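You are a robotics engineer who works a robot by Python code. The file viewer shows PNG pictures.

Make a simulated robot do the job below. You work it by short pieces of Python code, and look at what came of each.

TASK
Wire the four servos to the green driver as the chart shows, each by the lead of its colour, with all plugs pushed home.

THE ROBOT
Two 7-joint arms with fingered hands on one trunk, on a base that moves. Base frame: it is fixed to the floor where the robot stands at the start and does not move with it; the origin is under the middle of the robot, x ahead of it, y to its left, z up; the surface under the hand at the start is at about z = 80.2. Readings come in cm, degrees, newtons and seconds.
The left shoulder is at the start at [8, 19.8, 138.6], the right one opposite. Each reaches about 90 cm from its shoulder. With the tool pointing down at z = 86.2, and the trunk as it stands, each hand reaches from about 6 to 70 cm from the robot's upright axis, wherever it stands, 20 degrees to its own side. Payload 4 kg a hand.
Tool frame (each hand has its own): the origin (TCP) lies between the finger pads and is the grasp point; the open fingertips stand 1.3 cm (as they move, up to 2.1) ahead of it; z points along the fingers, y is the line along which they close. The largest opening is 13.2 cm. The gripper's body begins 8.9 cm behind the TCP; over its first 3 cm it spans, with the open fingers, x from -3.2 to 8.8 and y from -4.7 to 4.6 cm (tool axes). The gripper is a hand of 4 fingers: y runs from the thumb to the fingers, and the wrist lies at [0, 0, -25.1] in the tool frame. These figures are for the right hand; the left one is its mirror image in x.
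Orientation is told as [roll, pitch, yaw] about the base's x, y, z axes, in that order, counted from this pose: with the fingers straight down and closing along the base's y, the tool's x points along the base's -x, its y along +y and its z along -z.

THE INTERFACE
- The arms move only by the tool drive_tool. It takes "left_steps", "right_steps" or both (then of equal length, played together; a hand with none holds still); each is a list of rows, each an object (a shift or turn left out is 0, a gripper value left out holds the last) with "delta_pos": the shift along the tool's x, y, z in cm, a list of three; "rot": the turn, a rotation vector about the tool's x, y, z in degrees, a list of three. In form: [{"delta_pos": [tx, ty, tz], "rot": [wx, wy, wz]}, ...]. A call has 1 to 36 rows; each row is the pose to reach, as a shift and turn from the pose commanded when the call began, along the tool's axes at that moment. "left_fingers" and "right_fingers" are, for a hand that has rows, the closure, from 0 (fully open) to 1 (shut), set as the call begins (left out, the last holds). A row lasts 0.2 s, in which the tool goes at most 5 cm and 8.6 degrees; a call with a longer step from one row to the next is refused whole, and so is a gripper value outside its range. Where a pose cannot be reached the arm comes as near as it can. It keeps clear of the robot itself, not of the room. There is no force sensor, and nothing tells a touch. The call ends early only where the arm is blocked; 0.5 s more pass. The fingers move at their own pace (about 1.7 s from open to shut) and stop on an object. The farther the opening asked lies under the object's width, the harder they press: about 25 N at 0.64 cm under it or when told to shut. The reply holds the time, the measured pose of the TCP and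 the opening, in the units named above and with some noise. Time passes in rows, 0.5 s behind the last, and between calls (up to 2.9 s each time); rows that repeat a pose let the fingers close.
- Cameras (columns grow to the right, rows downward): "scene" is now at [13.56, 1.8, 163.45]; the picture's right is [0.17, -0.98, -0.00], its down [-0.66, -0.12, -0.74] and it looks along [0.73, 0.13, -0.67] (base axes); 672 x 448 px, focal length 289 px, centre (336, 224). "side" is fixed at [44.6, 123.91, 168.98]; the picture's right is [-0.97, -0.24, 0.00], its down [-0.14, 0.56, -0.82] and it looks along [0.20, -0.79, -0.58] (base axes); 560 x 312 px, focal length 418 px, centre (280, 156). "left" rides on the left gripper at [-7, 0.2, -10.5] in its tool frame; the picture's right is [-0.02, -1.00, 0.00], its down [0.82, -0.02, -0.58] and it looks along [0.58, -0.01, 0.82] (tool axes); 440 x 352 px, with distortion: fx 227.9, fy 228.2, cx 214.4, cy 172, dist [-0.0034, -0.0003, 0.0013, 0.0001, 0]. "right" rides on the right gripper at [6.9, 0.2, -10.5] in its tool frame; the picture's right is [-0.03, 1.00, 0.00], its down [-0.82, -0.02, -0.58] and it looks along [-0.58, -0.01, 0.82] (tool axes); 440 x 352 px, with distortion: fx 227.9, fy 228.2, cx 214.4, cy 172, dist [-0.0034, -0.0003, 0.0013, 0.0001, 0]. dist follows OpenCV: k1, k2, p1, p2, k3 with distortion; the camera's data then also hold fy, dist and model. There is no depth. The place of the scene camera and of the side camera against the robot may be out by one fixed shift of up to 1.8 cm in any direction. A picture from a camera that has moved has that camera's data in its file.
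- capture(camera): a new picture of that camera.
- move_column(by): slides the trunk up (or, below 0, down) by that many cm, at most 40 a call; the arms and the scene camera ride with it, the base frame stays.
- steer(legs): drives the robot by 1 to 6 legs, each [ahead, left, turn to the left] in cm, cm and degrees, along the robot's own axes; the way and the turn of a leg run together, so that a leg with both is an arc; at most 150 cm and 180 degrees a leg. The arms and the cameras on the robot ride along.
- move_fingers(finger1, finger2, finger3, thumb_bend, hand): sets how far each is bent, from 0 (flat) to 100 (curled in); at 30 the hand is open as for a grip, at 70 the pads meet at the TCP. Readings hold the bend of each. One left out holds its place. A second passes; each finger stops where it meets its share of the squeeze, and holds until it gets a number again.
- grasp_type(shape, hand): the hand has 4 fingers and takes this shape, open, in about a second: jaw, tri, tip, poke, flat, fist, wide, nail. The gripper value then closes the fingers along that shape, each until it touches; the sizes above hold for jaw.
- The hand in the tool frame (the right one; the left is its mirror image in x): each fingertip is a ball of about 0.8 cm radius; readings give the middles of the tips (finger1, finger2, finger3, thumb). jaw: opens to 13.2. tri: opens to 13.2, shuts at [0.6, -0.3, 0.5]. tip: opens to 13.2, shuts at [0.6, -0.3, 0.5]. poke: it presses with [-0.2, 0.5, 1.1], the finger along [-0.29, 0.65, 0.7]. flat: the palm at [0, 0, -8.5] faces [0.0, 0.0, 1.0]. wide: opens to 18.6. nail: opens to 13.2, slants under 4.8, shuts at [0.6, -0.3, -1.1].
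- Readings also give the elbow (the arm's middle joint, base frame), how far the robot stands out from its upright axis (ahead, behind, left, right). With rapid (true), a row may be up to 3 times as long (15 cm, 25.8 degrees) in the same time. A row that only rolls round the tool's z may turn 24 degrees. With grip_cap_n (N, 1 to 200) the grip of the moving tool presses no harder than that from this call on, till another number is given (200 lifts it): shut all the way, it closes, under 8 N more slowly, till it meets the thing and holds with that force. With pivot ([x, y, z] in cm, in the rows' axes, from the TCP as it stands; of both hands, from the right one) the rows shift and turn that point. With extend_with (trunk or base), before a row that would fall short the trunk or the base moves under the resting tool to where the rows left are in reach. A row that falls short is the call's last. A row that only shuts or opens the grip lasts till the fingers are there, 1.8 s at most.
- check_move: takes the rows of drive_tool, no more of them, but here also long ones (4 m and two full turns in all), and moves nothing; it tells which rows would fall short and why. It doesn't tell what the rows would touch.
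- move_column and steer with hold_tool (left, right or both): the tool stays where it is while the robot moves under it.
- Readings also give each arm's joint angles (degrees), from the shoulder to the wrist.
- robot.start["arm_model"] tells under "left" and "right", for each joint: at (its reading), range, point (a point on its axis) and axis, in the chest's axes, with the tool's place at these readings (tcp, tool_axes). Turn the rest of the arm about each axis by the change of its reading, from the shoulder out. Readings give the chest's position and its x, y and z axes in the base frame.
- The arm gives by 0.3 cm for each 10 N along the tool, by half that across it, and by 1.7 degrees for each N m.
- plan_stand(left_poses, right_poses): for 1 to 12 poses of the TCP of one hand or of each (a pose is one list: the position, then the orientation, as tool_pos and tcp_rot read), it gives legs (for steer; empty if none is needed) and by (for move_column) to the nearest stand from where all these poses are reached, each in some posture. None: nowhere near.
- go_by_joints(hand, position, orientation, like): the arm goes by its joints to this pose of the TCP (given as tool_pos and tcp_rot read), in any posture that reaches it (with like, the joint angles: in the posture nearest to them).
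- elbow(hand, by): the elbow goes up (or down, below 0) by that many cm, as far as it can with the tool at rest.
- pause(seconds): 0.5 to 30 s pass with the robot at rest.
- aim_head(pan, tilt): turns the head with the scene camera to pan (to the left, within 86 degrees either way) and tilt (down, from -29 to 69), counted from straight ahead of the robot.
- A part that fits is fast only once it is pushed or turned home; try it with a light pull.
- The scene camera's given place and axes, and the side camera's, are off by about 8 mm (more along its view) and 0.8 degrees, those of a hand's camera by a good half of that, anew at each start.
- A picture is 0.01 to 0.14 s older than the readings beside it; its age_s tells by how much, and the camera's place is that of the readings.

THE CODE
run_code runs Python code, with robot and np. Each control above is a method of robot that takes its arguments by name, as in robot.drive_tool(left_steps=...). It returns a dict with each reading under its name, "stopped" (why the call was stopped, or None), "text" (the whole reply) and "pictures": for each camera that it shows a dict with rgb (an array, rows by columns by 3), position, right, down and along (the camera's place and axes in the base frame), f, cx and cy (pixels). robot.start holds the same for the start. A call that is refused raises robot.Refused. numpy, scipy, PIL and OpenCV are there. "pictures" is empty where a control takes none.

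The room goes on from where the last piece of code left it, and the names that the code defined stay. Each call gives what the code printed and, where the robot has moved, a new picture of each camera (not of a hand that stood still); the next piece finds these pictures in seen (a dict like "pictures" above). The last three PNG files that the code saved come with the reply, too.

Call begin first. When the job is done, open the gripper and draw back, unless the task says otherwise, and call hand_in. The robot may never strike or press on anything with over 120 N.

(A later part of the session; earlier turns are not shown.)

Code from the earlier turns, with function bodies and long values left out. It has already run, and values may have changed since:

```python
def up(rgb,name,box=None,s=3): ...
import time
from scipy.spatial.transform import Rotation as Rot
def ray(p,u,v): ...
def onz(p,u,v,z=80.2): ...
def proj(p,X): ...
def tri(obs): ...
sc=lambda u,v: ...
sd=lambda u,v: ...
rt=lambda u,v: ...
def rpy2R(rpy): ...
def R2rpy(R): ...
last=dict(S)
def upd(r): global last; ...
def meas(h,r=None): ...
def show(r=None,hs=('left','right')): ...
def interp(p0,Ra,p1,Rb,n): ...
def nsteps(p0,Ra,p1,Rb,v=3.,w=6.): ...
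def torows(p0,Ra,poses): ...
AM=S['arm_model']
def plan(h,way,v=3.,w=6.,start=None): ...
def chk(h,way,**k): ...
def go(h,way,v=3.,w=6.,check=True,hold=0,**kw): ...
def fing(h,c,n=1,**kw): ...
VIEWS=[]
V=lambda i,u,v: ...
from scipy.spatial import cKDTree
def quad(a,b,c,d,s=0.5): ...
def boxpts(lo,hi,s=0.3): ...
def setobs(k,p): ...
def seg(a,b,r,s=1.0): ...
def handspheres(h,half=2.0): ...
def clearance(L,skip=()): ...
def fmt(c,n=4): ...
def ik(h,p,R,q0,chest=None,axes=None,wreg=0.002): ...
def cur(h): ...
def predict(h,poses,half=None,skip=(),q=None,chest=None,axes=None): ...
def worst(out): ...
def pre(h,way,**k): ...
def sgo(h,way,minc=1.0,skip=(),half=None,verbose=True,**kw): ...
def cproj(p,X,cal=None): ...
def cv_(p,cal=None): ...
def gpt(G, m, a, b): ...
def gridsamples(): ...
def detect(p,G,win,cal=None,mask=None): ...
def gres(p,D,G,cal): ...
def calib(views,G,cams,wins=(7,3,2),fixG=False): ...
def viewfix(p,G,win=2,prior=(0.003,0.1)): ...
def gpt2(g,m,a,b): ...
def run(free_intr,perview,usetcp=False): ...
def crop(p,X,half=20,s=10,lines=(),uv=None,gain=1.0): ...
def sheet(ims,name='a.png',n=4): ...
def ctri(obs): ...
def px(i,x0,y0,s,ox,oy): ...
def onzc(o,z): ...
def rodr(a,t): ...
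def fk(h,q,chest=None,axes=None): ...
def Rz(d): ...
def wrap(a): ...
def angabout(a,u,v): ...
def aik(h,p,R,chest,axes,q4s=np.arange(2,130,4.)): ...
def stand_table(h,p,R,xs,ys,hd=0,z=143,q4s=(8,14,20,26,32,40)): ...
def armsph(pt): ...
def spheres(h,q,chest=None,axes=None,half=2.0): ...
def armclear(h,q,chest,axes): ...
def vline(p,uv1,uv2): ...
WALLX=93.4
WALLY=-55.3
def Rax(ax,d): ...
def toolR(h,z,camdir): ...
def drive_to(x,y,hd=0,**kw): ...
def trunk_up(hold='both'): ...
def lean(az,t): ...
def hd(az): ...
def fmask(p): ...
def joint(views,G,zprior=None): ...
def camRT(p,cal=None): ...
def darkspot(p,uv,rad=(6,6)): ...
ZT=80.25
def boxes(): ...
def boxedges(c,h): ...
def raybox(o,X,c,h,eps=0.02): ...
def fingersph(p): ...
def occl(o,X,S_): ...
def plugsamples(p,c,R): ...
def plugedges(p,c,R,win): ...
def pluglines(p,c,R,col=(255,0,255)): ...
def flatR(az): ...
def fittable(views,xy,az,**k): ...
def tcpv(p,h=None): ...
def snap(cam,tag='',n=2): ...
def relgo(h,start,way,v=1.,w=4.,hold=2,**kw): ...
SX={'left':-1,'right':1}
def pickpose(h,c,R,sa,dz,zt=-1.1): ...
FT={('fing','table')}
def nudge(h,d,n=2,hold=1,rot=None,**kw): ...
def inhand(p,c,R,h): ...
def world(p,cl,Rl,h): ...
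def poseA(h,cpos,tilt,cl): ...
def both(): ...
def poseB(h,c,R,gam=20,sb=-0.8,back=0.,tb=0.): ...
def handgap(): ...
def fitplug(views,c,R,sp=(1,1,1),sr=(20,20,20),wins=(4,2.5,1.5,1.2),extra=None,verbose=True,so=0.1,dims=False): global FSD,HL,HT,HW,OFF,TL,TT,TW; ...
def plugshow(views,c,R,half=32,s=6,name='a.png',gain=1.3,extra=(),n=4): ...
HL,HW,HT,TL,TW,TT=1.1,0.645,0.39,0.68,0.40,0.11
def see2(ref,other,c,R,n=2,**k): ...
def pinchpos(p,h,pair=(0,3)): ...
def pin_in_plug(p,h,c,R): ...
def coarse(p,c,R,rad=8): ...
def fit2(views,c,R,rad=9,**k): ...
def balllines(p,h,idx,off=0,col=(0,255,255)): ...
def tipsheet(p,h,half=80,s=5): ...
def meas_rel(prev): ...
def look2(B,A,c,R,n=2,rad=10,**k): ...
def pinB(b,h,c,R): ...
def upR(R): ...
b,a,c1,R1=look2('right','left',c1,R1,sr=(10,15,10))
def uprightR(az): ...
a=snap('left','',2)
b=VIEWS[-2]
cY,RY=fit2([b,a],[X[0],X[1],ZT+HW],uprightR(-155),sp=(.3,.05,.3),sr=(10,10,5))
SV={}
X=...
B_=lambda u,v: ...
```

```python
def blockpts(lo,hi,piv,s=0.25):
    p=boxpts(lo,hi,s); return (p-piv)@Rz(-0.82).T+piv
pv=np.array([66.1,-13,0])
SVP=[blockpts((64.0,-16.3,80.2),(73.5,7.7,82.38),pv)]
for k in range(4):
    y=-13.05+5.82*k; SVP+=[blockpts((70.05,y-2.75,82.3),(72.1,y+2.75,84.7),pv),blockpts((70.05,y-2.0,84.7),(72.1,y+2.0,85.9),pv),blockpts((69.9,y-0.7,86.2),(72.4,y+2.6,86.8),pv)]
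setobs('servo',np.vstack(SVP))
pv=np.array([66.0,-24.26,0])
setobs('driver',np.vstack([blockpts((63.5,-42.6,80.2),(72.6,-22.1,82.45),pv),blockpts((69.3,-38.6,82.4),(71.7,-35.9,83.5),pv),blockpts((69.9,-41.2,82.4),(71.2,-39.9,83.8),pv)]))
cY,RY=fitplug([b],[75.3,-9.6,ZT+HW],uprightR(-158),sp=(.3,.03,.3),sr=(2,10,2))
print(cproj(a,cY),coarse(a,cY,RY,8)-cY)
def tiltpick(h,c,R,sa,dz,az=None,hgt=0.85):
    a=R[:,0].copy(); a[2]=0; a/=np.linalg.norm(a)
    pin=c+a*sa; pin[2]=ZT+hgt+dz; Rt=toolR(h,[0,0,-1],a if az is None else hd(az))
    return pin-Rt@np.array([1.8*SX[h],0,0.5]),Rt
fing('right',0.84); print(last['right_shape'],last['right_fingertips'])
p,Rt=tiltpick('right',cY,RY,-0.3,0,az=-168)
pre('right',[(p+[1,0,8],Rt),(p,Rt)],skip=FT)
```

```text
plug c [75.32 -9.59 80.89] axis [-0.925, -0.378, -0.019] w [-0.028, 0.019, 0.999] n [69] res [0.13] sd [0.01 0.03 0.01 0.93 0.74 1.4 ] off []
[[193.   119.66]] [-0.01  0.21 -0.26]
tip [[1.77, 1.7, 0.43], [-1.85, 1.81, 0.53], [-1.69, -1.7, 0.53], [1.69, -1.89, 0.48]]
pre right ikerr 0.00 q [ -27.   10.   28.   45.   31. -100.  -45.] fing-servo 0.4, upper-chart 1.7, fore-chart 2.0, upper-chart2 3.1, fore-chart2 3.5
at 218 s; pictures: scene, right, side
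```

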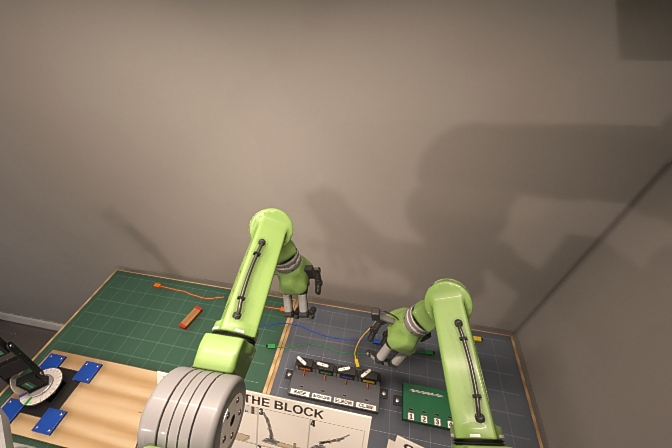

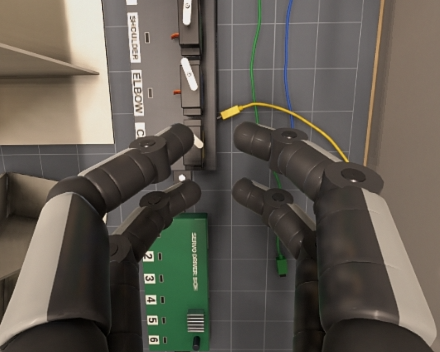

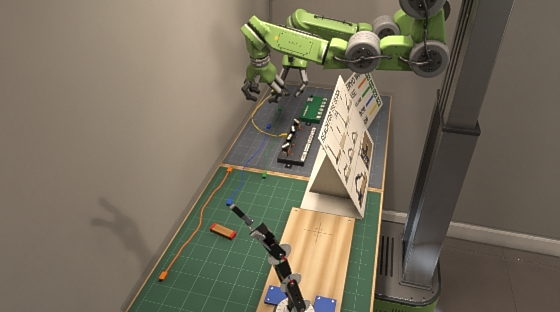

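```python
def elbow_up(h,by=12):
    try: upd(robot.elbow(hand=h,by=by))
    except robot.Refused as e: print('elbow',e)
def descend(h,p,Rt,heights=(8,4,2),minc=1.0,skip=FT,v=2.,off=(0,0,0)):
    for k,dz in enumerate(heights):
        if last[h+'_joint angles'][3]>16: elbow_up(h)
        trunk_up()
        r=sgo(h,[(p+[0,0,dz]+(np.array(off) if k==0 else 0),Rt)],skip=skip,minc=minc,hold=1,v=v,w=8,verbose=(k==len(heights)-1))
        if r is None: return False
    return True
ok=descend('right',p,Rt,(12,5,2),minc=0.3,off=(1,0,0)); both()
b=snap('right','',2); cY,RY=fit2([b],cY,RY,sp=(.3,.03,.3),sr=(2,10,2)); plugshow([b],cY,RY,half=60,s=5)
```

```text
right [77.36 -9.11 83.68] [ 0.   0.1 12.2] q [-27.   2.  62.  10.  26. -89. -49.] pred [-27.   3.  61.  10.  26. -88. -50.] z 140.77 | fing-servo 0.9, upper-chart 3.9, fore-chart 4.1
left [   1.  -17.   93.   26.   62. -129. -132.] z 140.77 fing-wall 8.4, neck-wall 9.5, body-wall 9.6
right [-27.   2.  62.  10.  26. -89. -49.] z 140.77 fing-servo 0.9, upper-chart 3.9, fore-chart 4.1
plug c [75.47 -9.46 81.02] axis [-0.927, -0.374, -0.014] w [0.011, -0.066, 0.998] n [153] res [0.25] sd [0.01 0.03 0.   0.42 0.3  0.7 ] off []
at 226 s; pictures: scene, right, side, a.png
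```

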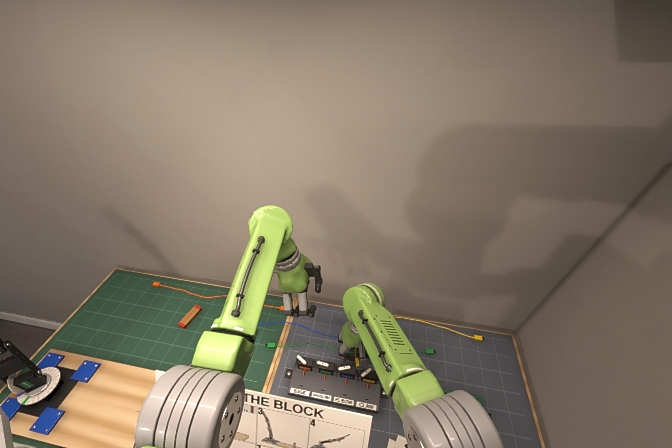

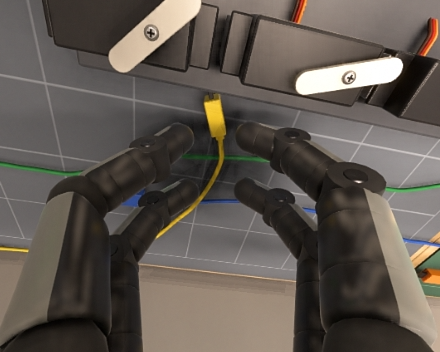

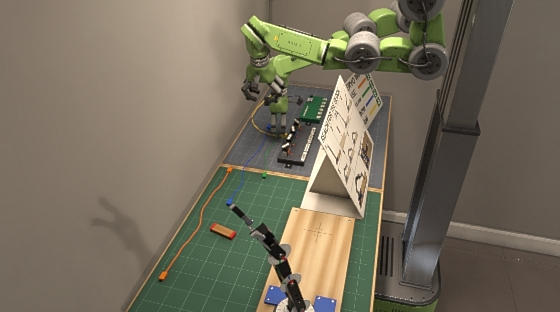

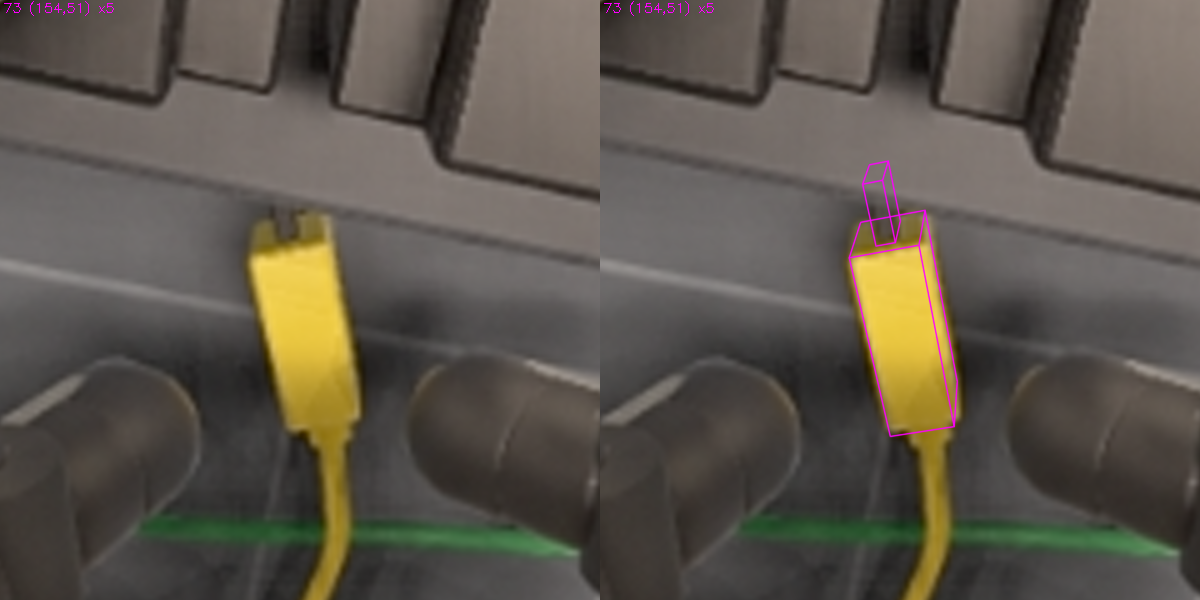

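```python
p,Rt=tiltpick('right',cY,RY,-0.2,0,az=-164,hgt=0.95)
relgo('right',tcpv(b),[(p,Rt)],v=0.6); both()
b=snap('right','',2); cY,RY=fit2([b],cY,RY,sp=(.3,.03,.3),sr=(2,10,2)); print('pinch in plug',RY.T@(pinchpos(b,'right')-cY))
fing('right',0.965,grip_cap_n=200); upd(robot.pause(seconds=0.8)); print(last['right_fingertips'],last['right_opening'])
b2=snap('right','',2)
nudge('right',[1.5,0,3],n=5,hold=2); print(last['right_fingertips'])
b3=snap('right','',2); sheet([crop(x,None,45,5,uv=np.array([215,135]),gain=1.5) for x in (b,b2,b3)])
```

```text
left [   1.  -17.   93.   26.   62. -129. -132.] z 140.92 fing-wall 8.6, neck-wall 9.6, body-wall 9.7
right [-27.   4.  58.  10.  25. -86. -54.] z 140.92 fing-servo 0.2, upper-chart 3.2, fore-chart 3.3
plug c [75.32 -9.47 80.94] axis [-0.928, -0.37, 0.033] w [0.057, -0.053, 0.997] n [154] res [0.2] sd [0.02 0.03 0.01 0.36 0.25 0.67] off []
pinch in plug [-0.27  0.32 -0.03]
[[1.79, 1.22, 0.5], [-1.84, 0.71, 0.45], [-1.76, -0.57, 0.35], [1.77, -0.99, 0.56]] 0.42
[[1.8, 1.18, 0.59], [-1.83, 0.89, 0.36], [-1.81, -0.7, 0.5], [1.77, -0.99, 0.56]]
at 231 s; pictures: scene, right, side, a.png
```

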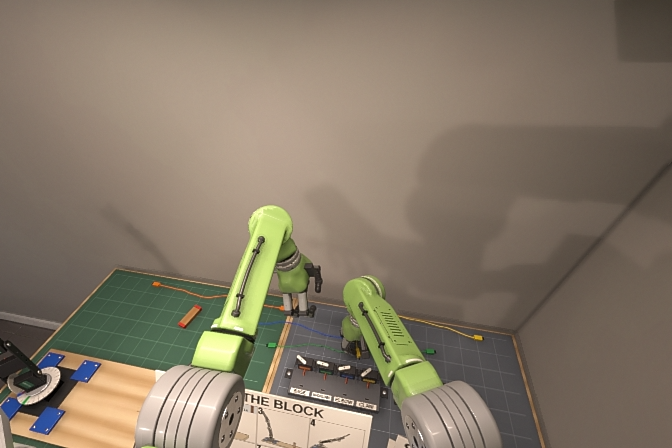

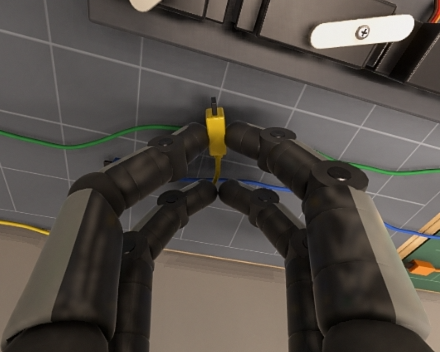

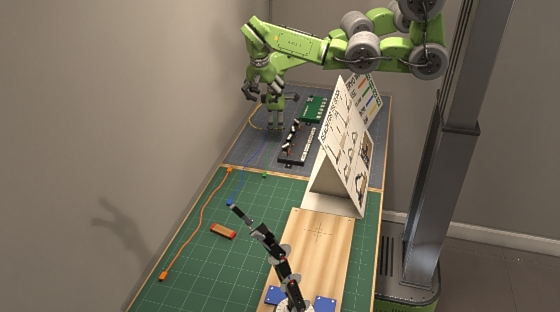

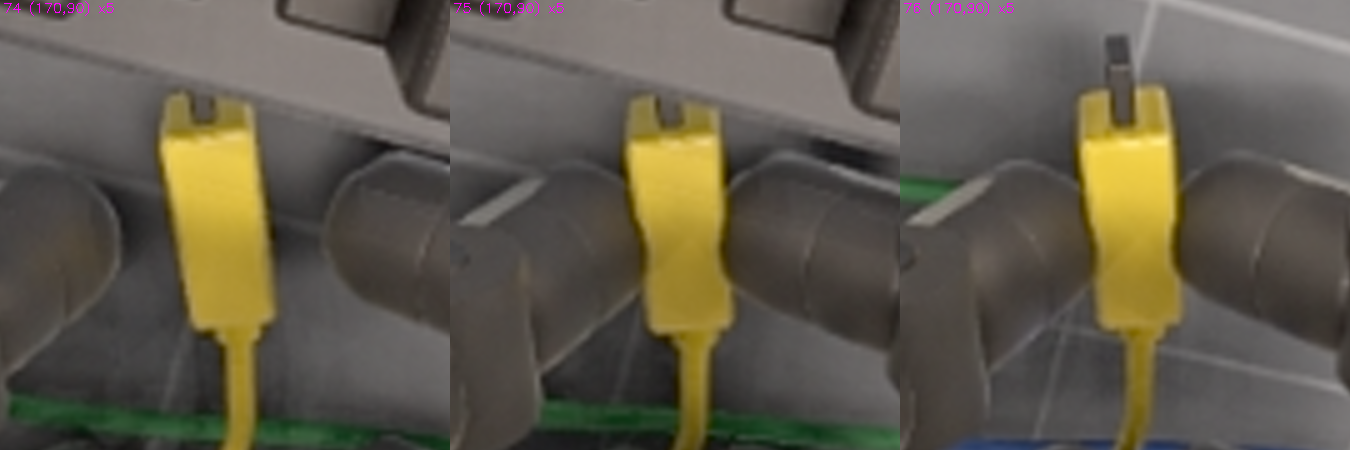

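```python
cl=np.array([2.0,.1,.85]); Rl=np.stack([[1,0,0],[0,0,-1.],[0,1,0]],1)
cw,Rw=world(b3,cl,Rl,'right'); cw,Rw=fit2([b3],cw,Rw,sp=(.3,.1,.3),sr=(5,8,5)); clR,RlR=inhand(b3,cw,Rw,'right'); print(clR,RlR.round(2).tolist())
Rt=toolR('right',[0,0,-1],hd(90)); tgt=np.array([80.4,-7.5,ZT+HW])-Rt@clR
trunk_up(); sgo('right',[([79,-9.5,88],None),(tgt+[0,0,6],Rt)],v=1.5,w=6,skip=FT); elbow_up('right'); trunk_up()
sgo('right',[(tgt+[0,0,1.0],Rt)],v=1.5,skip=FT,hold=2); b=snap('right','',2)
cw,Rw=fit2([b],*world(b,clR,RlR,'right'),sp=(.3,.1,.3),sr=(5,8,5)); print(inhand(b,cw,Rw,'right')); up(b['rgb'],'a.png',None,2)
```

```text
plug c [76.75 -9.35 83.97] axis [-0.94, -0.341, 0.008] w [0.025, -0.047, 0.999] n [145] res [0.29] sd [0.03 0.08 0.   0.55 0.24 0.56] off []
[2.01 0.17 0.64] [[1.0, -0.01, 0.08], [-0.08, -0.05, 1.0], [-0.01, -1.0, -0.05]]
right [80.18 -9.5  87.56] [ -0.1  -0.1 -89.9] q [-25.   7.  64.   9.  29. -95.  53.] pred [-25.  10.  63.   2.  26. -89.  51.] z 140.98 | fing-servo 4.4, upper-chart 6.4, fore-chart 6.8
right [80.17 -9.74 82.61] [  0.2   0.3 -90.2] q [-24.  11.  49.  13.  26. -87.  50.] pred [-25.  16.  48.   5.  23. -81.  48.] z 141.38 | fing-servo 1.7, upper-chart 4.4, fore-chart 4.8
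plug c [80.21 -7.64 81.92] axis [-0.051, 0.998, 0.036] w [-0.066, -0.039, 0.997] n [161] res [0.29] sd [0.02 0.05 0.01 0.43 0.26 0.57] off []
(array([2.07, 0.18, 0.54]), array([[ 1.  , -0.03,  0.05],
       [-0.05, -0.06,  1.  ],
       [-0.03, -1.  , -0.07]]))
at 240 s; pictures: scene, right, side, a.png
```

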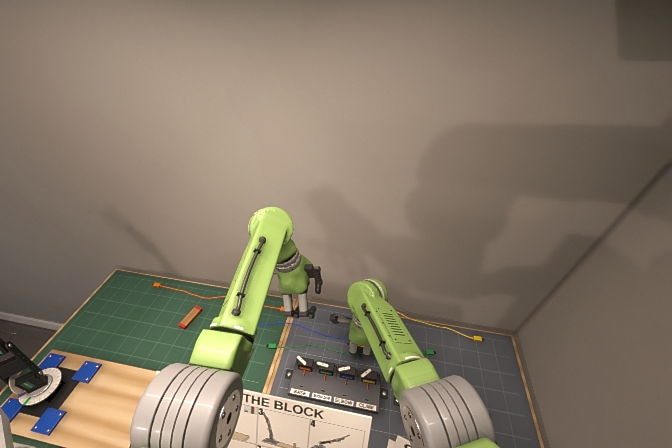

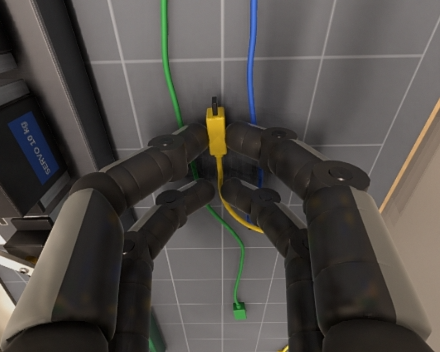

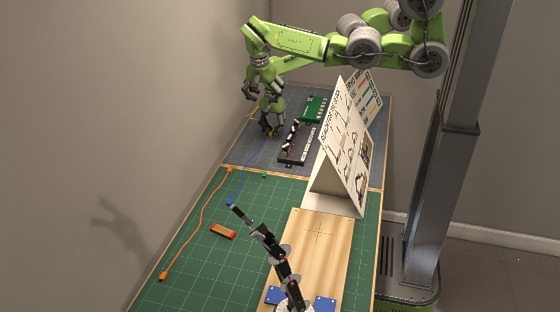

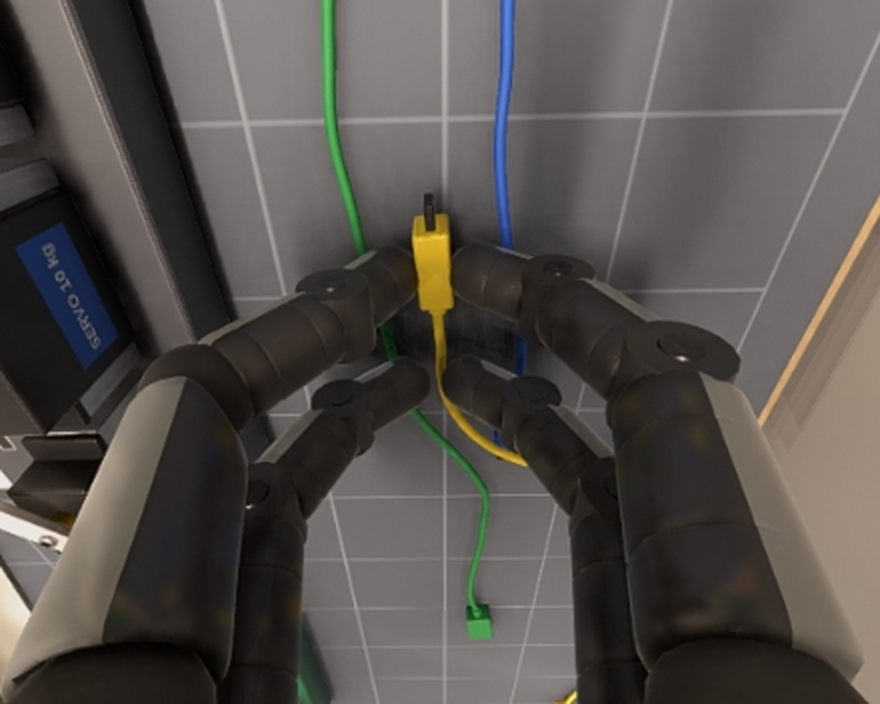

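```python
nudge('right',[-0.1,1.0,-0.55],n=3); nudge('right',[0,0,-0.42],n=3,hold=2); both()
fing('right',0.85); upd(robot.pause(seconds=0.5)); nudge('right',[0,0,3.5],n=4,hold=1)
b=snap('right','',2); cY,RY=fit2([b],np.array([80.1,-6.6,ZT+HW]),uprightR(92),rad=14,sp=(.3,.3,.3),sr=(10,10,3)); plugshow([b],cY,RY,half=60,s=5)
```

```text
left [   1.  -17.   97.   22.   60. -126. -134.] z 140.86 fing-wall 8.4, neck-wall 9.5, body-wall 9.6
right [-26.  14.  46.  14.  26. -87.  51.] z 140.86 fing-servo 1.9, upper-chart 3.8, fore-chart 4.2
plug c [80.27 -6.   80.49] axis [0.016, 1.0, -0.004] w [-0.025, 0.004, 1.0] n [62] res [0.07] sd [0.06 0.15 0.01 0.88 0.51 2.71] off []
at 245 s; pictures: scene, right, side, a.png
```

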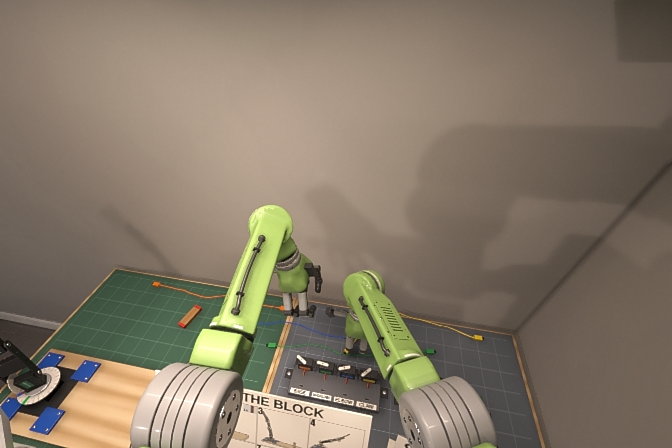

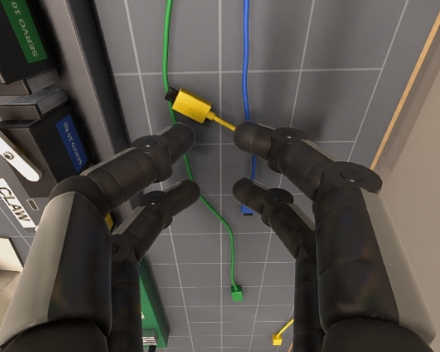

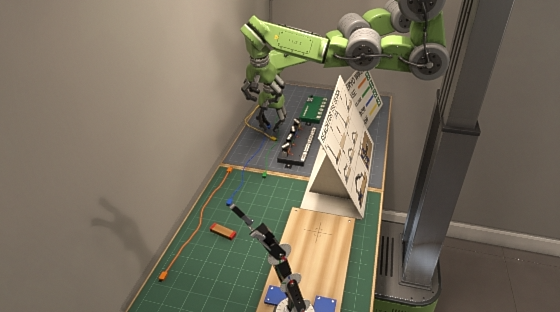

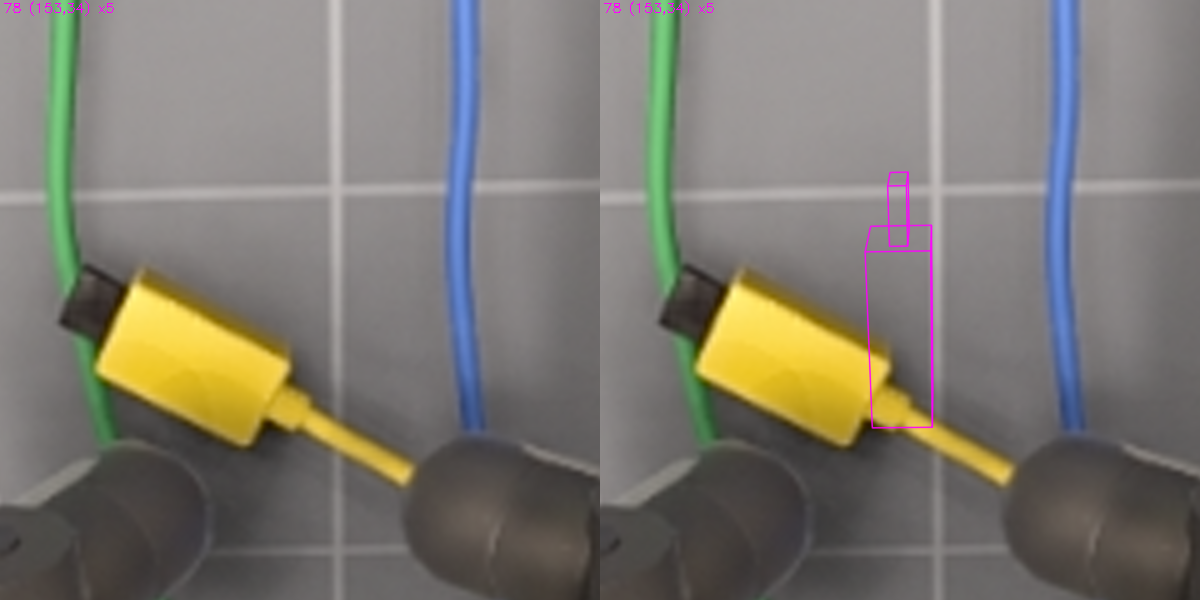

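```python
X=onz(cv_(b),153+192/5,34+358/5,81.03); X2=onz(cv_(b),153+92/5,34+305/5,80.75); az=np.degrees(np.arctan2(*(X2-X)[1::-1])); print(X,az)
def tablefit(b,c,az,rad=8,verbose=True):
    c=np.array([c[0],c[1],ZT+HT]); R=Rz(az); cc=coarse(b,c,R,rad); c=onz(cv_(b),*cproj(b,cc)[0],ZT+HT)
    return fitplug([b],c,R,sp=(.3,.3,.04),sr=(3,3,8),wins=(3,2,1.5,1.2),verbose=verbose)
def azof(R): return np.degrees(np.arctan2(R[1,0],R[0,0]))
def nailpose(h,c,R,sa,dz,pair,camaz=None,tilt=0.):
    "pair=+1: camera-side pair pinches, -1: far pair. tilt raises the idle pair"
    az=azof(R); caz=az if camaz is None else camaz
    Rt=toolR(h,lean(caz if pair>0 else caz+180,tilt),hd(caz)); pin=c+hd(az)*sa; pin[2]=ZT+0.77+dz
    return pin-Rt@np.array([1.8*SX[h]*pair,0,-1.1]),Rt
cY,RY=tablefit(b,X,az)
upd(robot.grasp_type(shape='nail',hand='right')); fing('right',0.84)
p,Rt=nailpose('right',cY,RY,-0.7,0,+1,tilt=5)
sgo('right',[(p+[0,0,3],Rt)],skip=FT,v=1.5,w=8); descend('right',p,Rt,(1.5,),minc=0.3); both()
b=snap('right','',2); cY,RY=tablefit(b,cY,azof(RY)); plugshow([b],cY,RY,half=70,s=4); print(last['right_fingertips'])
```

```text
[78.9  -6.2  81.03] 152.85671973455564
plug c [78.88 -6.33 80.59] axis [-0.869, 0.493, -0.048] w [-0.493, -0.87, -0.002] n [153] res [0.12] sd [0.01 0.01 0.03 0.84 1.52 0.58] off []
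right [81.17 -7.56 83.2 ] [ -0.2  -4.8 -29.4] q [-28.  13.  44.  20.  22. -89.  -5.] pred [-28.  13.  44.  21.  22. -89.  -5.] z 140.86 | upper-chart 2.7, fore-chart 3.1, fing-servo 3.4
right [80.98 -7.59 81.6 ] [  0.   -5.2 -29.5] q [-29.  17.  42.  11.  18. -80.  -8.] pred [-28.  20.  39.  10.  17. -78.  -8.] z 142.25 | fing-servo 3.0, upper-chart 3.4, fore-chart 3.8
left [   1.  -17.   92.   26.   60. -126. -134.] z 142.25 fing-wall 8.5, neck-wall 9.6, body-wall 9.7
right [-29.  17.  42.  11.  18. -80.  -8.] z 142.25 fing-servo 3.0, upper-chart 3.4, fore-chart 3.8
plug c [78.91 -6.4  80.64] axis [-0.859, 0.511, 0.015] w [-0.511, -0.859, 0.003] n [178] res [0.13] sd [0.02 0.01 0.03 1.02 0.52 0.23] off []
[[1.8, 1.8, -1.08], [-1.89, 1.76, -1.17], [-1.8, -1.88, -1.07], [1.81, -1.9, -1.12]]
at 253 s; pictures: scene, right, side, a.png
```

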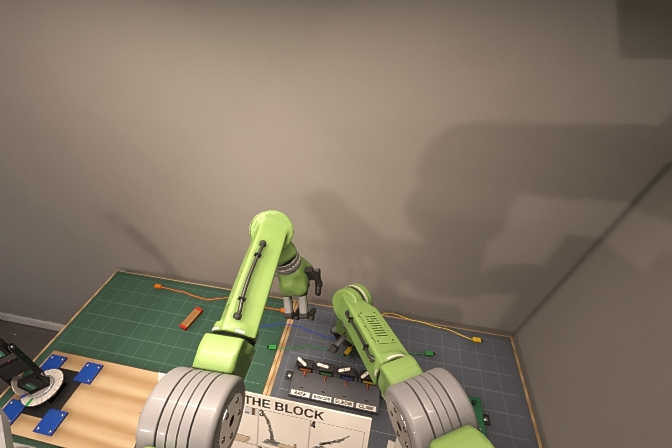

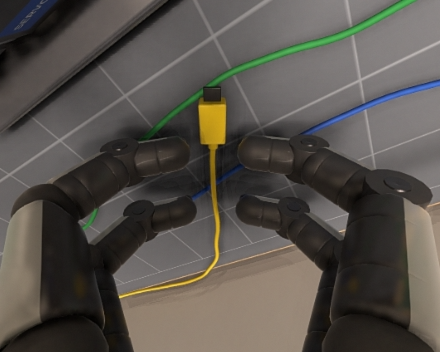

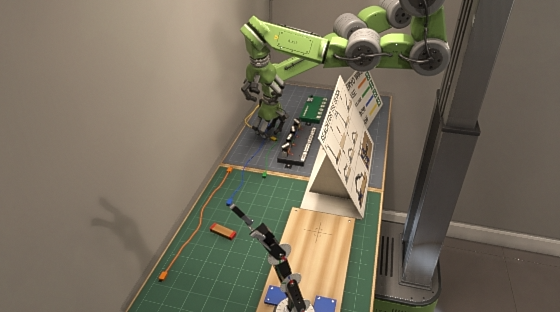

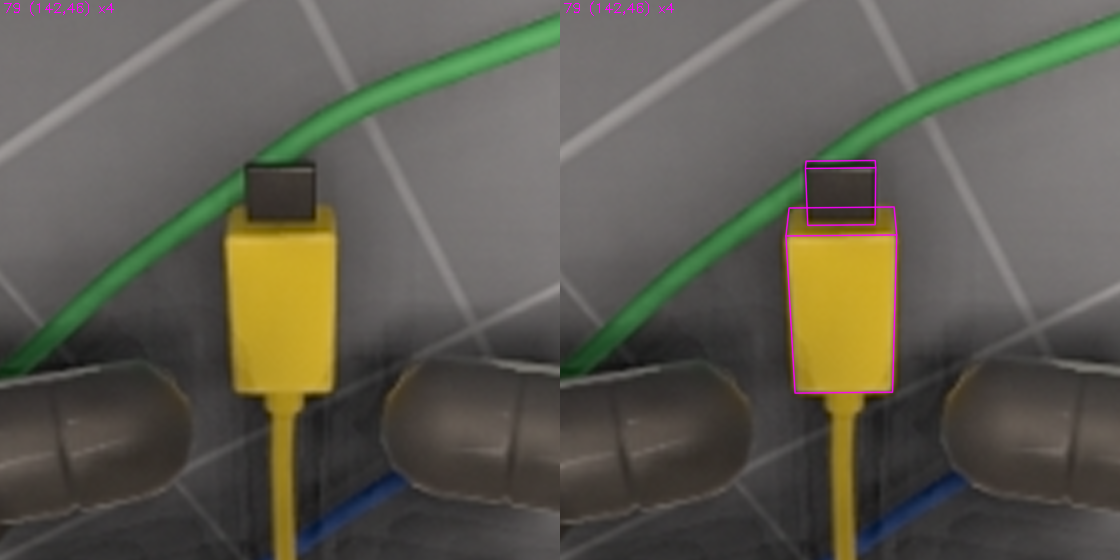

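```python
def finishpick(h,c,R,sa,pair,camaz=None,tilt=0.,lift=(0,0,4)):
    b=snap(h,'',1); c,R=tablefit(b,c,azof(R),verbose=False)
    p,Rt=nailpose(h,c,R,sa,0.35,pair,camaz,tilt); relgo(h,tcpv(b),[(p,Rt)],v=0.6)
    for i in range(3):
        b=snap(h,'',1); c,R=tablefit(b,c,azof(R),verbose=False); p,Rt=nailpose(h,c,R,sa,0.35,pair,camaz,tilt); e=p-tcpv(b)[0]
        if abs(e@R[:,0])<0.08 and abs(e@R[:,1])<0.13: break
        nudge(h,[e[0]*.85,e[1]*.85,0],n=1)
    dz=(meas(h)[0][2]+tcpv(b)[0][2])/2-(p[2]-0.35); print('pick err',e,'height',round(dz,2))
    nudge(h,[0,0,-dz-0.15],n=3,hold=1); print('touch z',meas(h)[0][2],'wanted',round(p[2]-.35,2))
    fing(h,1.0,grip_cap_n=5); upd(robot.pause(seconds=0.8)); print(last[h+'_fingertips'])
    b0=snap(h,'',1); c0,R0_=tablefit(b0,c,azof(R),verbose=False)
    nudge(h,list(lift),n=6,hold=2); b=snap(h,'',2); print(last[h+'_fingertips'])
    cl,Rl=inhand(b0,c0,R0_,h); cw,Rw=fit2([b],*world(b,cl,Rl,h),sp=(.2,.2,.08),sr=(5,8,5)); cl,Rl=inhand(b,cw,Rw,h)
    print('in hand',cl,Rl.round(2).tolist(),'pinch in plug',Rw.T@(pinchpos(b,h,(0,3) if pair>0 else (1,2))-cw)); plugshow([b],cw,Rw,half=45,s=5)
    return cl,Rl
clP,RlP=finishpick('right',cY,RY,-0.7,+1,tilt=5)
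```

```text
pick err [0.03 0.03 0.04] height 0.32
touch z 80.06 wanted 80.08
[[1.8, 1.33, -1.03], [-1.79, 0.65, -0.97], [-1.81, -0.53, -0.96], [1.76, -1.49, -1.12]]
[[1.8, 1.33, -1.03], [-1.79, 0.65, -0.97], [-1.81, -0.53, -0.96], [1.87, -1.23, -1.09]]
plug c [78.87 -6.46 84.45] axis [-0.889, 0.455, 0.047] w [-0.457, -0.889, -0.025] n [152] res [0.17] sd [0.02 0.01 0.03 0.65 0.5  0.27] off []
in hand [ 2.53  0.02 -0.82] [[0.99, -0.07, -0.14], [-0.07, -1.0, -0.02], [-0.14, 0.03, -0.99]] pinch in plug [-0.66  0.01  0.33]
at 258 s; pictures: scene, right, side, a.png
```

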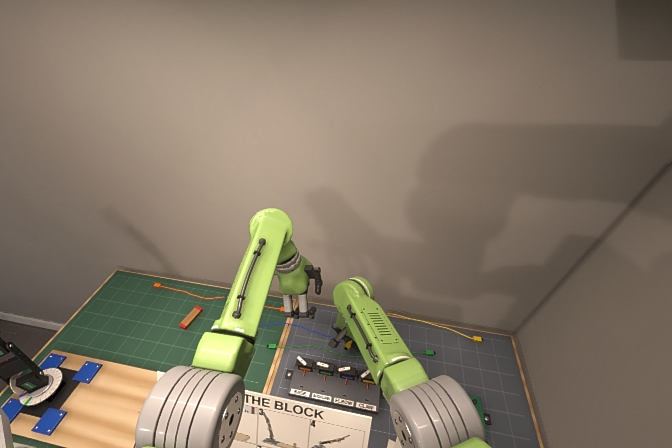

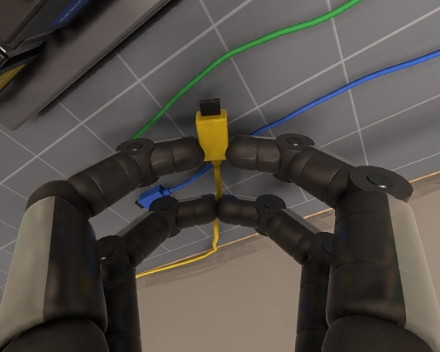

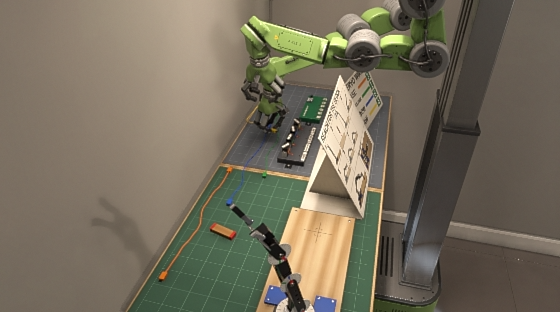

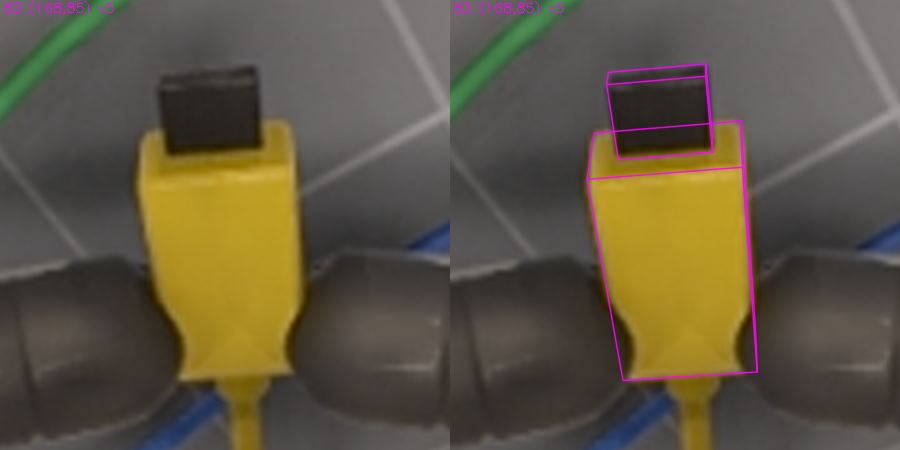

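```python
def graspH(h,c,R,s,delta=30,sa=0.65,back=0.,frm=1):
    "thickness pinch; frm=+1 from the tongue side, -1 from the cable side; s = side (+-w) of wrist and camera"
    a,w,t=R.T; d=np.radians(delta); z=-frm*np.cos(d)*a-np.sin(d)*s*w; Rt=toolR(h,z,-frm*np.sin(d)*a+np.cos(d)*s*w)
    return c+a*(sa+frm*back)-Rt@np.array([1.8*SX[h],0,0.53]),Rt
def graspP(h,c,R,gam=20,sa=-0.6,zt=0.53,tb=0.):
    a,w,t=R.T; g=np.radians(gam); Rt=toolR(h,np.cos(g)*a-np.sin(g)*t,np.sin(g)*a+np.cos(g)*t)
    return c+a*sa+t*tb-Rt@np.array([1.8*SX[h],0,zt]),Rt
RNG=np.array(AM['left']['range'])
def qmargin(q): 
    m=np.minimum(q-RNG[:,0],RNG[:,1]-q); return min(m[0],m[1],m[2]+8,m[4],m[5]-6,m[6],abs(q[5])-15)
def bestq(h,p,R,chest,A,q4s=(14,24,36,50,65)):
    best=None
    for q in aik(h,p,R,chest,A,q4s):
        if q[5]>0 or q[2]<0 or qmargin(q)<8: continue
        c=armclear(h,q,chest,A)
        w=p-25.1*R[:,2]; c=min(c,WALLX-w[0]-4.8,w[1]-4.8-WALLY)
        if best is None or c>best[0]: best=(c,q)
        break
    return best
def plugR(az,el,roll): return Rz(az)@Rax('y',-el)@Rax('x',roll)
def search2(P_,H_,N=1500,ylim=(-18,2),seed=0,tmax=45):
    rg=np.random.default_rng(seed); ch=np.array(last['chest position'],float); ch[2]=141.3; A=np.array(last['chest axes']).T; sg=1 if P_=='right' else -1; out=[]; t0=time.time()
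    for i in range(N):
        if time.time()-t0>tmax: break
        c=np.array([rg.uniform(70,83),rg.uniform(*ylim),rg.uniform(98,114)]); az=sg*rg.uniform(40,120); el=rg.uniform(-5,45); ro=rg.uniform(-50,50); s=rg.choice([-1,1]); R=plugR(az,el,ro)
        bH=bestq(H_,*graspH(H_,c,R,s),ch,A)
        if bH is None or bH[0]<3: continue
        b2=bestq(P_,*graspP(P_,c,R),ch,A)
        if b2 is None or b2[0]<3: continue
        b1=bestq(P_,*graspP(P_,c,R,90,-.66,-1.1,.35),ch,A)
        if b1 is None or b1[0]<3: continue
        m=min(qmargin(x[1]) for x in(bH,b1,b2)); cl=min(bH[0],b1[0],b2[0])
        out.append((min(cl,7)*2+min(m,25)*0.3-(c[2]-98)*0.5,c.round(1),round(az),round(el),round(ro),s,round(cl,1),round(m),bH[1].round(),b1[1].round(),b2[1].round()))
    out.sort(key=lambda x:-x[0]); print(i,len(out))
    for o in out[:7]: print(round(o[0],1),*o[1:])
    return out
o=search2('right','left',4000)
```

```text
3999 155
14.5 [ 75.1  -8.  106. ] 106 20 -20 -1 6.5 18 [   7.  -12.   84.   14.  114. -140.  122.] [ -16.  -34.   81.   65.   54. -111.   44.] [   5.    3.   53.   14.  133. -130.    7.]
13.8 [ 75.9  -4.1 103.8] 108 23 -20 -1 5.9 16 [  11.   -9.   81.   14.  112. -142.  122.] [-19. -32.  86.  50.  51. -99.  37.] [  -0.   16.   34.   14.  134. -127.    0.]
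13.3 [ 77.8  -7.9 106.9] 105 15 -24 -1 6.3 17 [   7.   -3.   75.   14.  117. -141.  118.] [ -18.  -30.   79.   65.   47. -108.   44.] [   5.    4.   55.   14.  127. -125.    3.]
12.6 [ 73.5   1.2 105.7] 120 31 -45 -1 6.8 9 [  15.  -31.   87.   50.  104. -149.  125.] [-25. -48.  82.  65.  49. -65.  18.] [  -9.   28.   15.   14.  148. -130.  -23.]
12.5 [ 75.5  -6.9 101.1] 106 25 -36 -1 4.7 16 [   5.  -14.   85.   14.   95. -130.  101.] [-17. -50.  82.  65.  41. -70.  24.] [   4.   15.   28.   14.  137. -126.  -20.]
12.3 [ 74.8  -1.6 105.4] 114 28 -29 -1 6.4 11 [  14.  -23.   92.   24.  106. -142.  123.] [-20. -40.  91.  50.  53. -87.  27.] [  -5.   22.   25.   14.  141. -130.   -6.]
11.7 [ 82.5  -5.2 109.2] 93 37 -16 1 6.7 13 [  9. -40.  89.  50.  85. -84. -80.] [-11. -22.  90.  36.  62. -96.  44.] [  -0.   19.   29.   14.  147. -118.   -2.]
at 258 s; pictures: none, as the robot has not moved
```

```python
OTH={'left':'right','right':'left'}
def allsph(h,q=None,half=None):
    L=spheres(h,last[h+'_joint angles'] if q is None else q,half=half or last[h+'_opening']/2+.8); return np.vstack(list(L.values()))
def gap(s,s2):
    t=cKDTree(s2[:,:3]); d,i=t.query(s[:,:3],k=8); return float((d-s[:,3:4]-s2[i,3]).min())
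def findq(h,p,R,q4=None):
    q0=np.array(last[h+'_joint angles']); A=np.array(last['chest axes']).T
    sol=[q for q in aik(h,p,R,last['chest position'],A,np.arange(12,120,3.)) if q[5]<0 and q[2]>-5 and q[2]<90 and qmargin(q)>3]
    if not sol: return None
    return min(sol,key=lambda q:abs(q[3]-(18 if q4 is None else q4)))
def jgo(h,p,R,q4=None,minc=1.5,mingap=2.,skip=FT,v=3.,w=8.,hold=2,dry=False):
    p=np.array(p,float); q0=np.array(last[h+'_joint angles']); q1=findq(h,p,R,q4)
    if q1 is None: print('NO IK',h); return None
    p0,Ra=meas(h); ts=np.linspace(0,1,161); F=[fk(h,q0+(q1-q0)*t)[:2] for t in ts]
    d0,d1=p0-F[0][0],p-F[-1][0]; e0=Rot.from_matrix(Ra@F[0][1].T).as_rotvec(); e1=Rot.from_matrix(R@F[-1][1].T).as_rotvec()
    F=[(f[0]+d0*(1-t)+d1*t,Rot.from_rotvec(e0*(1-t)+e1*t).as_matrix()@f[1]) for f,t in zip(F,ts)]
    s=np.r_[0,np.cumsum([max(np.linalg.norm(b[0]-a[0])/v,np.degrees(Rot.from_matrix(a[1].T@b[1]).magnitude())/w) for a,b in zip(F[:-1],F[1:])])]
    n=max(2,int(np.ceil(s[-1]*1.1))); idx=[min(160,int(np.searchsorted(s,s[-1]*k/n-1e-9))) for k in range(1,n+1)]
    half=last[h+'_opening']/2+.8; so=allsph(OTH[h]); out=[]; g=99
    for i in idx:
        q=q0+(q1-q0)*ts[i]; L=spheres(h,q,half=half); out.append((q,0,clearance(L,skip))); g=min(g,gap(np.vstack(list(L.values())),so))
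    wst=worst(out); zs=[F[i][0][2] for i in idx]
    if dry or wst[0][0]<minc or g<mingap: print('NOT MOVED' if not dry else 'dry',h,q1.round(),fmt(wst),'gap %.1f'%g,'z %.0f..%.0f'%(min(zs),max(zs))); return None
    poses=[F[i] for i in idx]+[F[-1]]*hold
    while poses:
        part,poses=poses[:36],poses[36:]
        r=upd(robot.drive_tool(**{h+'_steps':torows(p0,Ra,part)}))
        if r['stopped']: print('STOPPED',r['stopped']); break
        p0,Ra=part[-1]
    pp,RR=meas(h); print(h,pp,'err %.1f'%np.linalg.norm(pp-p),'q',np.array(last[h+'_joint angles']).round(),'plan',q1.round(),'z',last['chest position'][2],fmt(clearance(spheres(h,last[h+'_joint angles'],half=half),skip),2),'| path',fmt(wst,1),'gap %.1f'%g)
    return r
cH=np.array([75.5,-8,106.]); RH=plugR(106,20,-20)
def holdpose(c,R,cl,Rl): Rt=R@Rl.T; return c-Rt@cl,Rt
upd(robot.grasp_type(shape='tip',hand='left')); fing('left',0.82)
sgo('left',[([78,10,112],toolR('left',lean(130,25),hd(120)))])
pH,RtH=graspH('left',cH,RH,-1,back=9); jgo('left',pH+[0,0,3],RtH,dry=True)
pP,RtP=holdpose(cH,RH,clP,RlP); jgo('right',pP,RtP,dry=True)
```

```text
left [ 77.91   9.65 112.04] [ -5.2  24.6 118.2] q [  13.  -34.   96.   58.   74. -136. -104.] pred [  13.  -32.   95.   57.   74. -136. -104.] z 141.02 | fing-wall 11.0, upper-chart 12.2, fore-chart 12.6
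NO IK left
dry right [ -21.  -34.   89.   57.   47. -112.   52.] fing-servo 3.5, upper-chart 3.6, fore-chart 4.0, fing-wall 7.7 gap 9.1 z 86..105
at 264 s; pictures: scene, left, side
```

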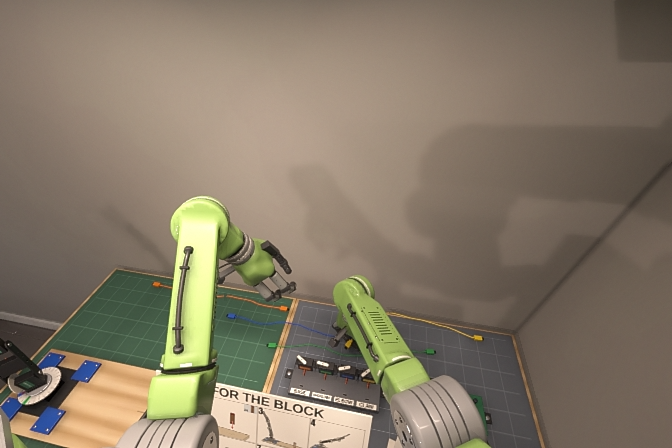

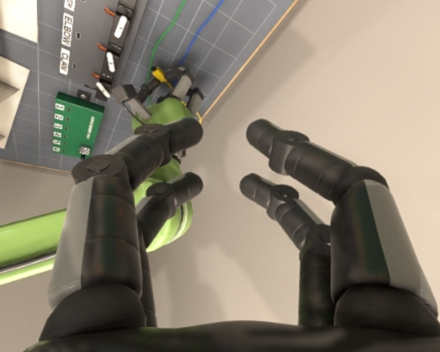

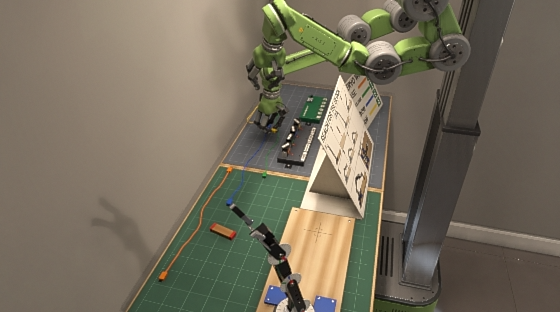

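```python
pH,RtH=graspH('left',cH,RH,-1,back=1.5); r=jgo('left',pH,RtH)
if r:
    sgo('right',[(meas('right')[0]+[0,-1,5],None)],skip=FT,v=2)
    pP,RtP=holdpose(cH-RH[:,0]*4,RH,clP,RlP); jgo('right',pP,RtP,v=2.5,w=6); trunk_up(); both(); print(fmt(handgap()),last['right_fingertips'])
    a=snap('right','',2); b=snap('left','',2); c1,R1=fit2([a,b],*world(a,clP,RlP,'right')); print(inhand(a,c1,R1,'right')); plugshow([a,b],c1,R1,half=36,s=5)
```

```text
NOT MOVED left [   9.  -13.   83.   18.  118. -145.  128.] upper-chart 6.2, fore-chart 6.6, cam-wall 8.1, neck-wall 9.1 gap -2.6 z 106..112
at 264 s; pictures: none, as the robot has not moved
```

```python
sgo('right',[(meas('right')[0]+[0,-1,5],None)],skip=FT,v=2)
pP,RtP=holdpose(cH-RH[:,0]*5,RH,clP,RlP); r=jgo('right',pP,RtP,v=2.5,w=6)
if r: r=jgo('left',pH,RtH)
if r:
    trunk_up(); both(); print(fmt(handgap()),last['right_fingertips'])
    a=snap('right','',2); b=snap('left','',2); c1,R1=fit2([a,b],*world(a,clP,RlP,'right')); print(inhand(a,c1,R1,'right')); plugshow([a,b],c1,R1,half=36,s=5)
```

```text
right [80.87 -8.89 89.01] [  0.   -5.3 -30.9] q [-27.   4.  62.  19.  26. -98.  -1.] pred [-27.   5.  62.  16.  25. -96.  -2.] z 140.97 | upper-chart 5.3, fing-servo 5.5, fore-chart 5.7
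right [ 77.51 -14.57 102.53] err 0.4 q [ -13.  -39.   96.   47.   45. -105.   40.] plan [ -13.  -36.   90.   54.   48. -110.   43.] z 140.97 fing-wall 11.3, fing-chart 13.4 | path upper-chart 5.6 gap 10.6
left [ 73.15  -4.61 106.79] err 0.5 q [   9.  -11.   93.    1.  111. -139.  118.] plan [   9.  -12.   83.   18.  118. -145.  128.] z 140.91 cam-wall 8.3, upper-chart 8.3 | path upper-chart 6.2 gap 3.6
left [   9.  -11.   91.    1.  110. -138.  115.] z 142.35 cam-wall 8.4, upper-chart 9.0, neck-wall 9.4
right [ -13.  -39.   95.   47.   44. -102.   38.] z 142.35 fing-wall 11.4, fing-chart 13.3, body-chart 13.5
fing-cam 3.8, fing-fing 6.6, fing-body 7.6, body-cam 9.6 [[1.8, 1.33, -1.03], [-1.79, 0.65, -0.97], [-1.81, -0.53, -0.96], [1.87, -1.23, -1.09]]
plug c [ 76.9  -12.46 104.01] axis [-0.24, 0.901, 0.362] w [-0.948, -0.137, -0.288] n [163, 101] res [0.16, 0.13] sd [0.02 0.01 0.02 0.45 0.23 0.29] off [[-0.14, 0.07, 0.1]]
(array([ 2.56,  0.03, -0.84]), array([[ 0.99, -0.04, -0.15],
       [-0.04, -1.  ,  0.01],
       [-0.15, -0.  , -0.99]]))
at 277 s; pictures: scene, right, left, side, a.png
```

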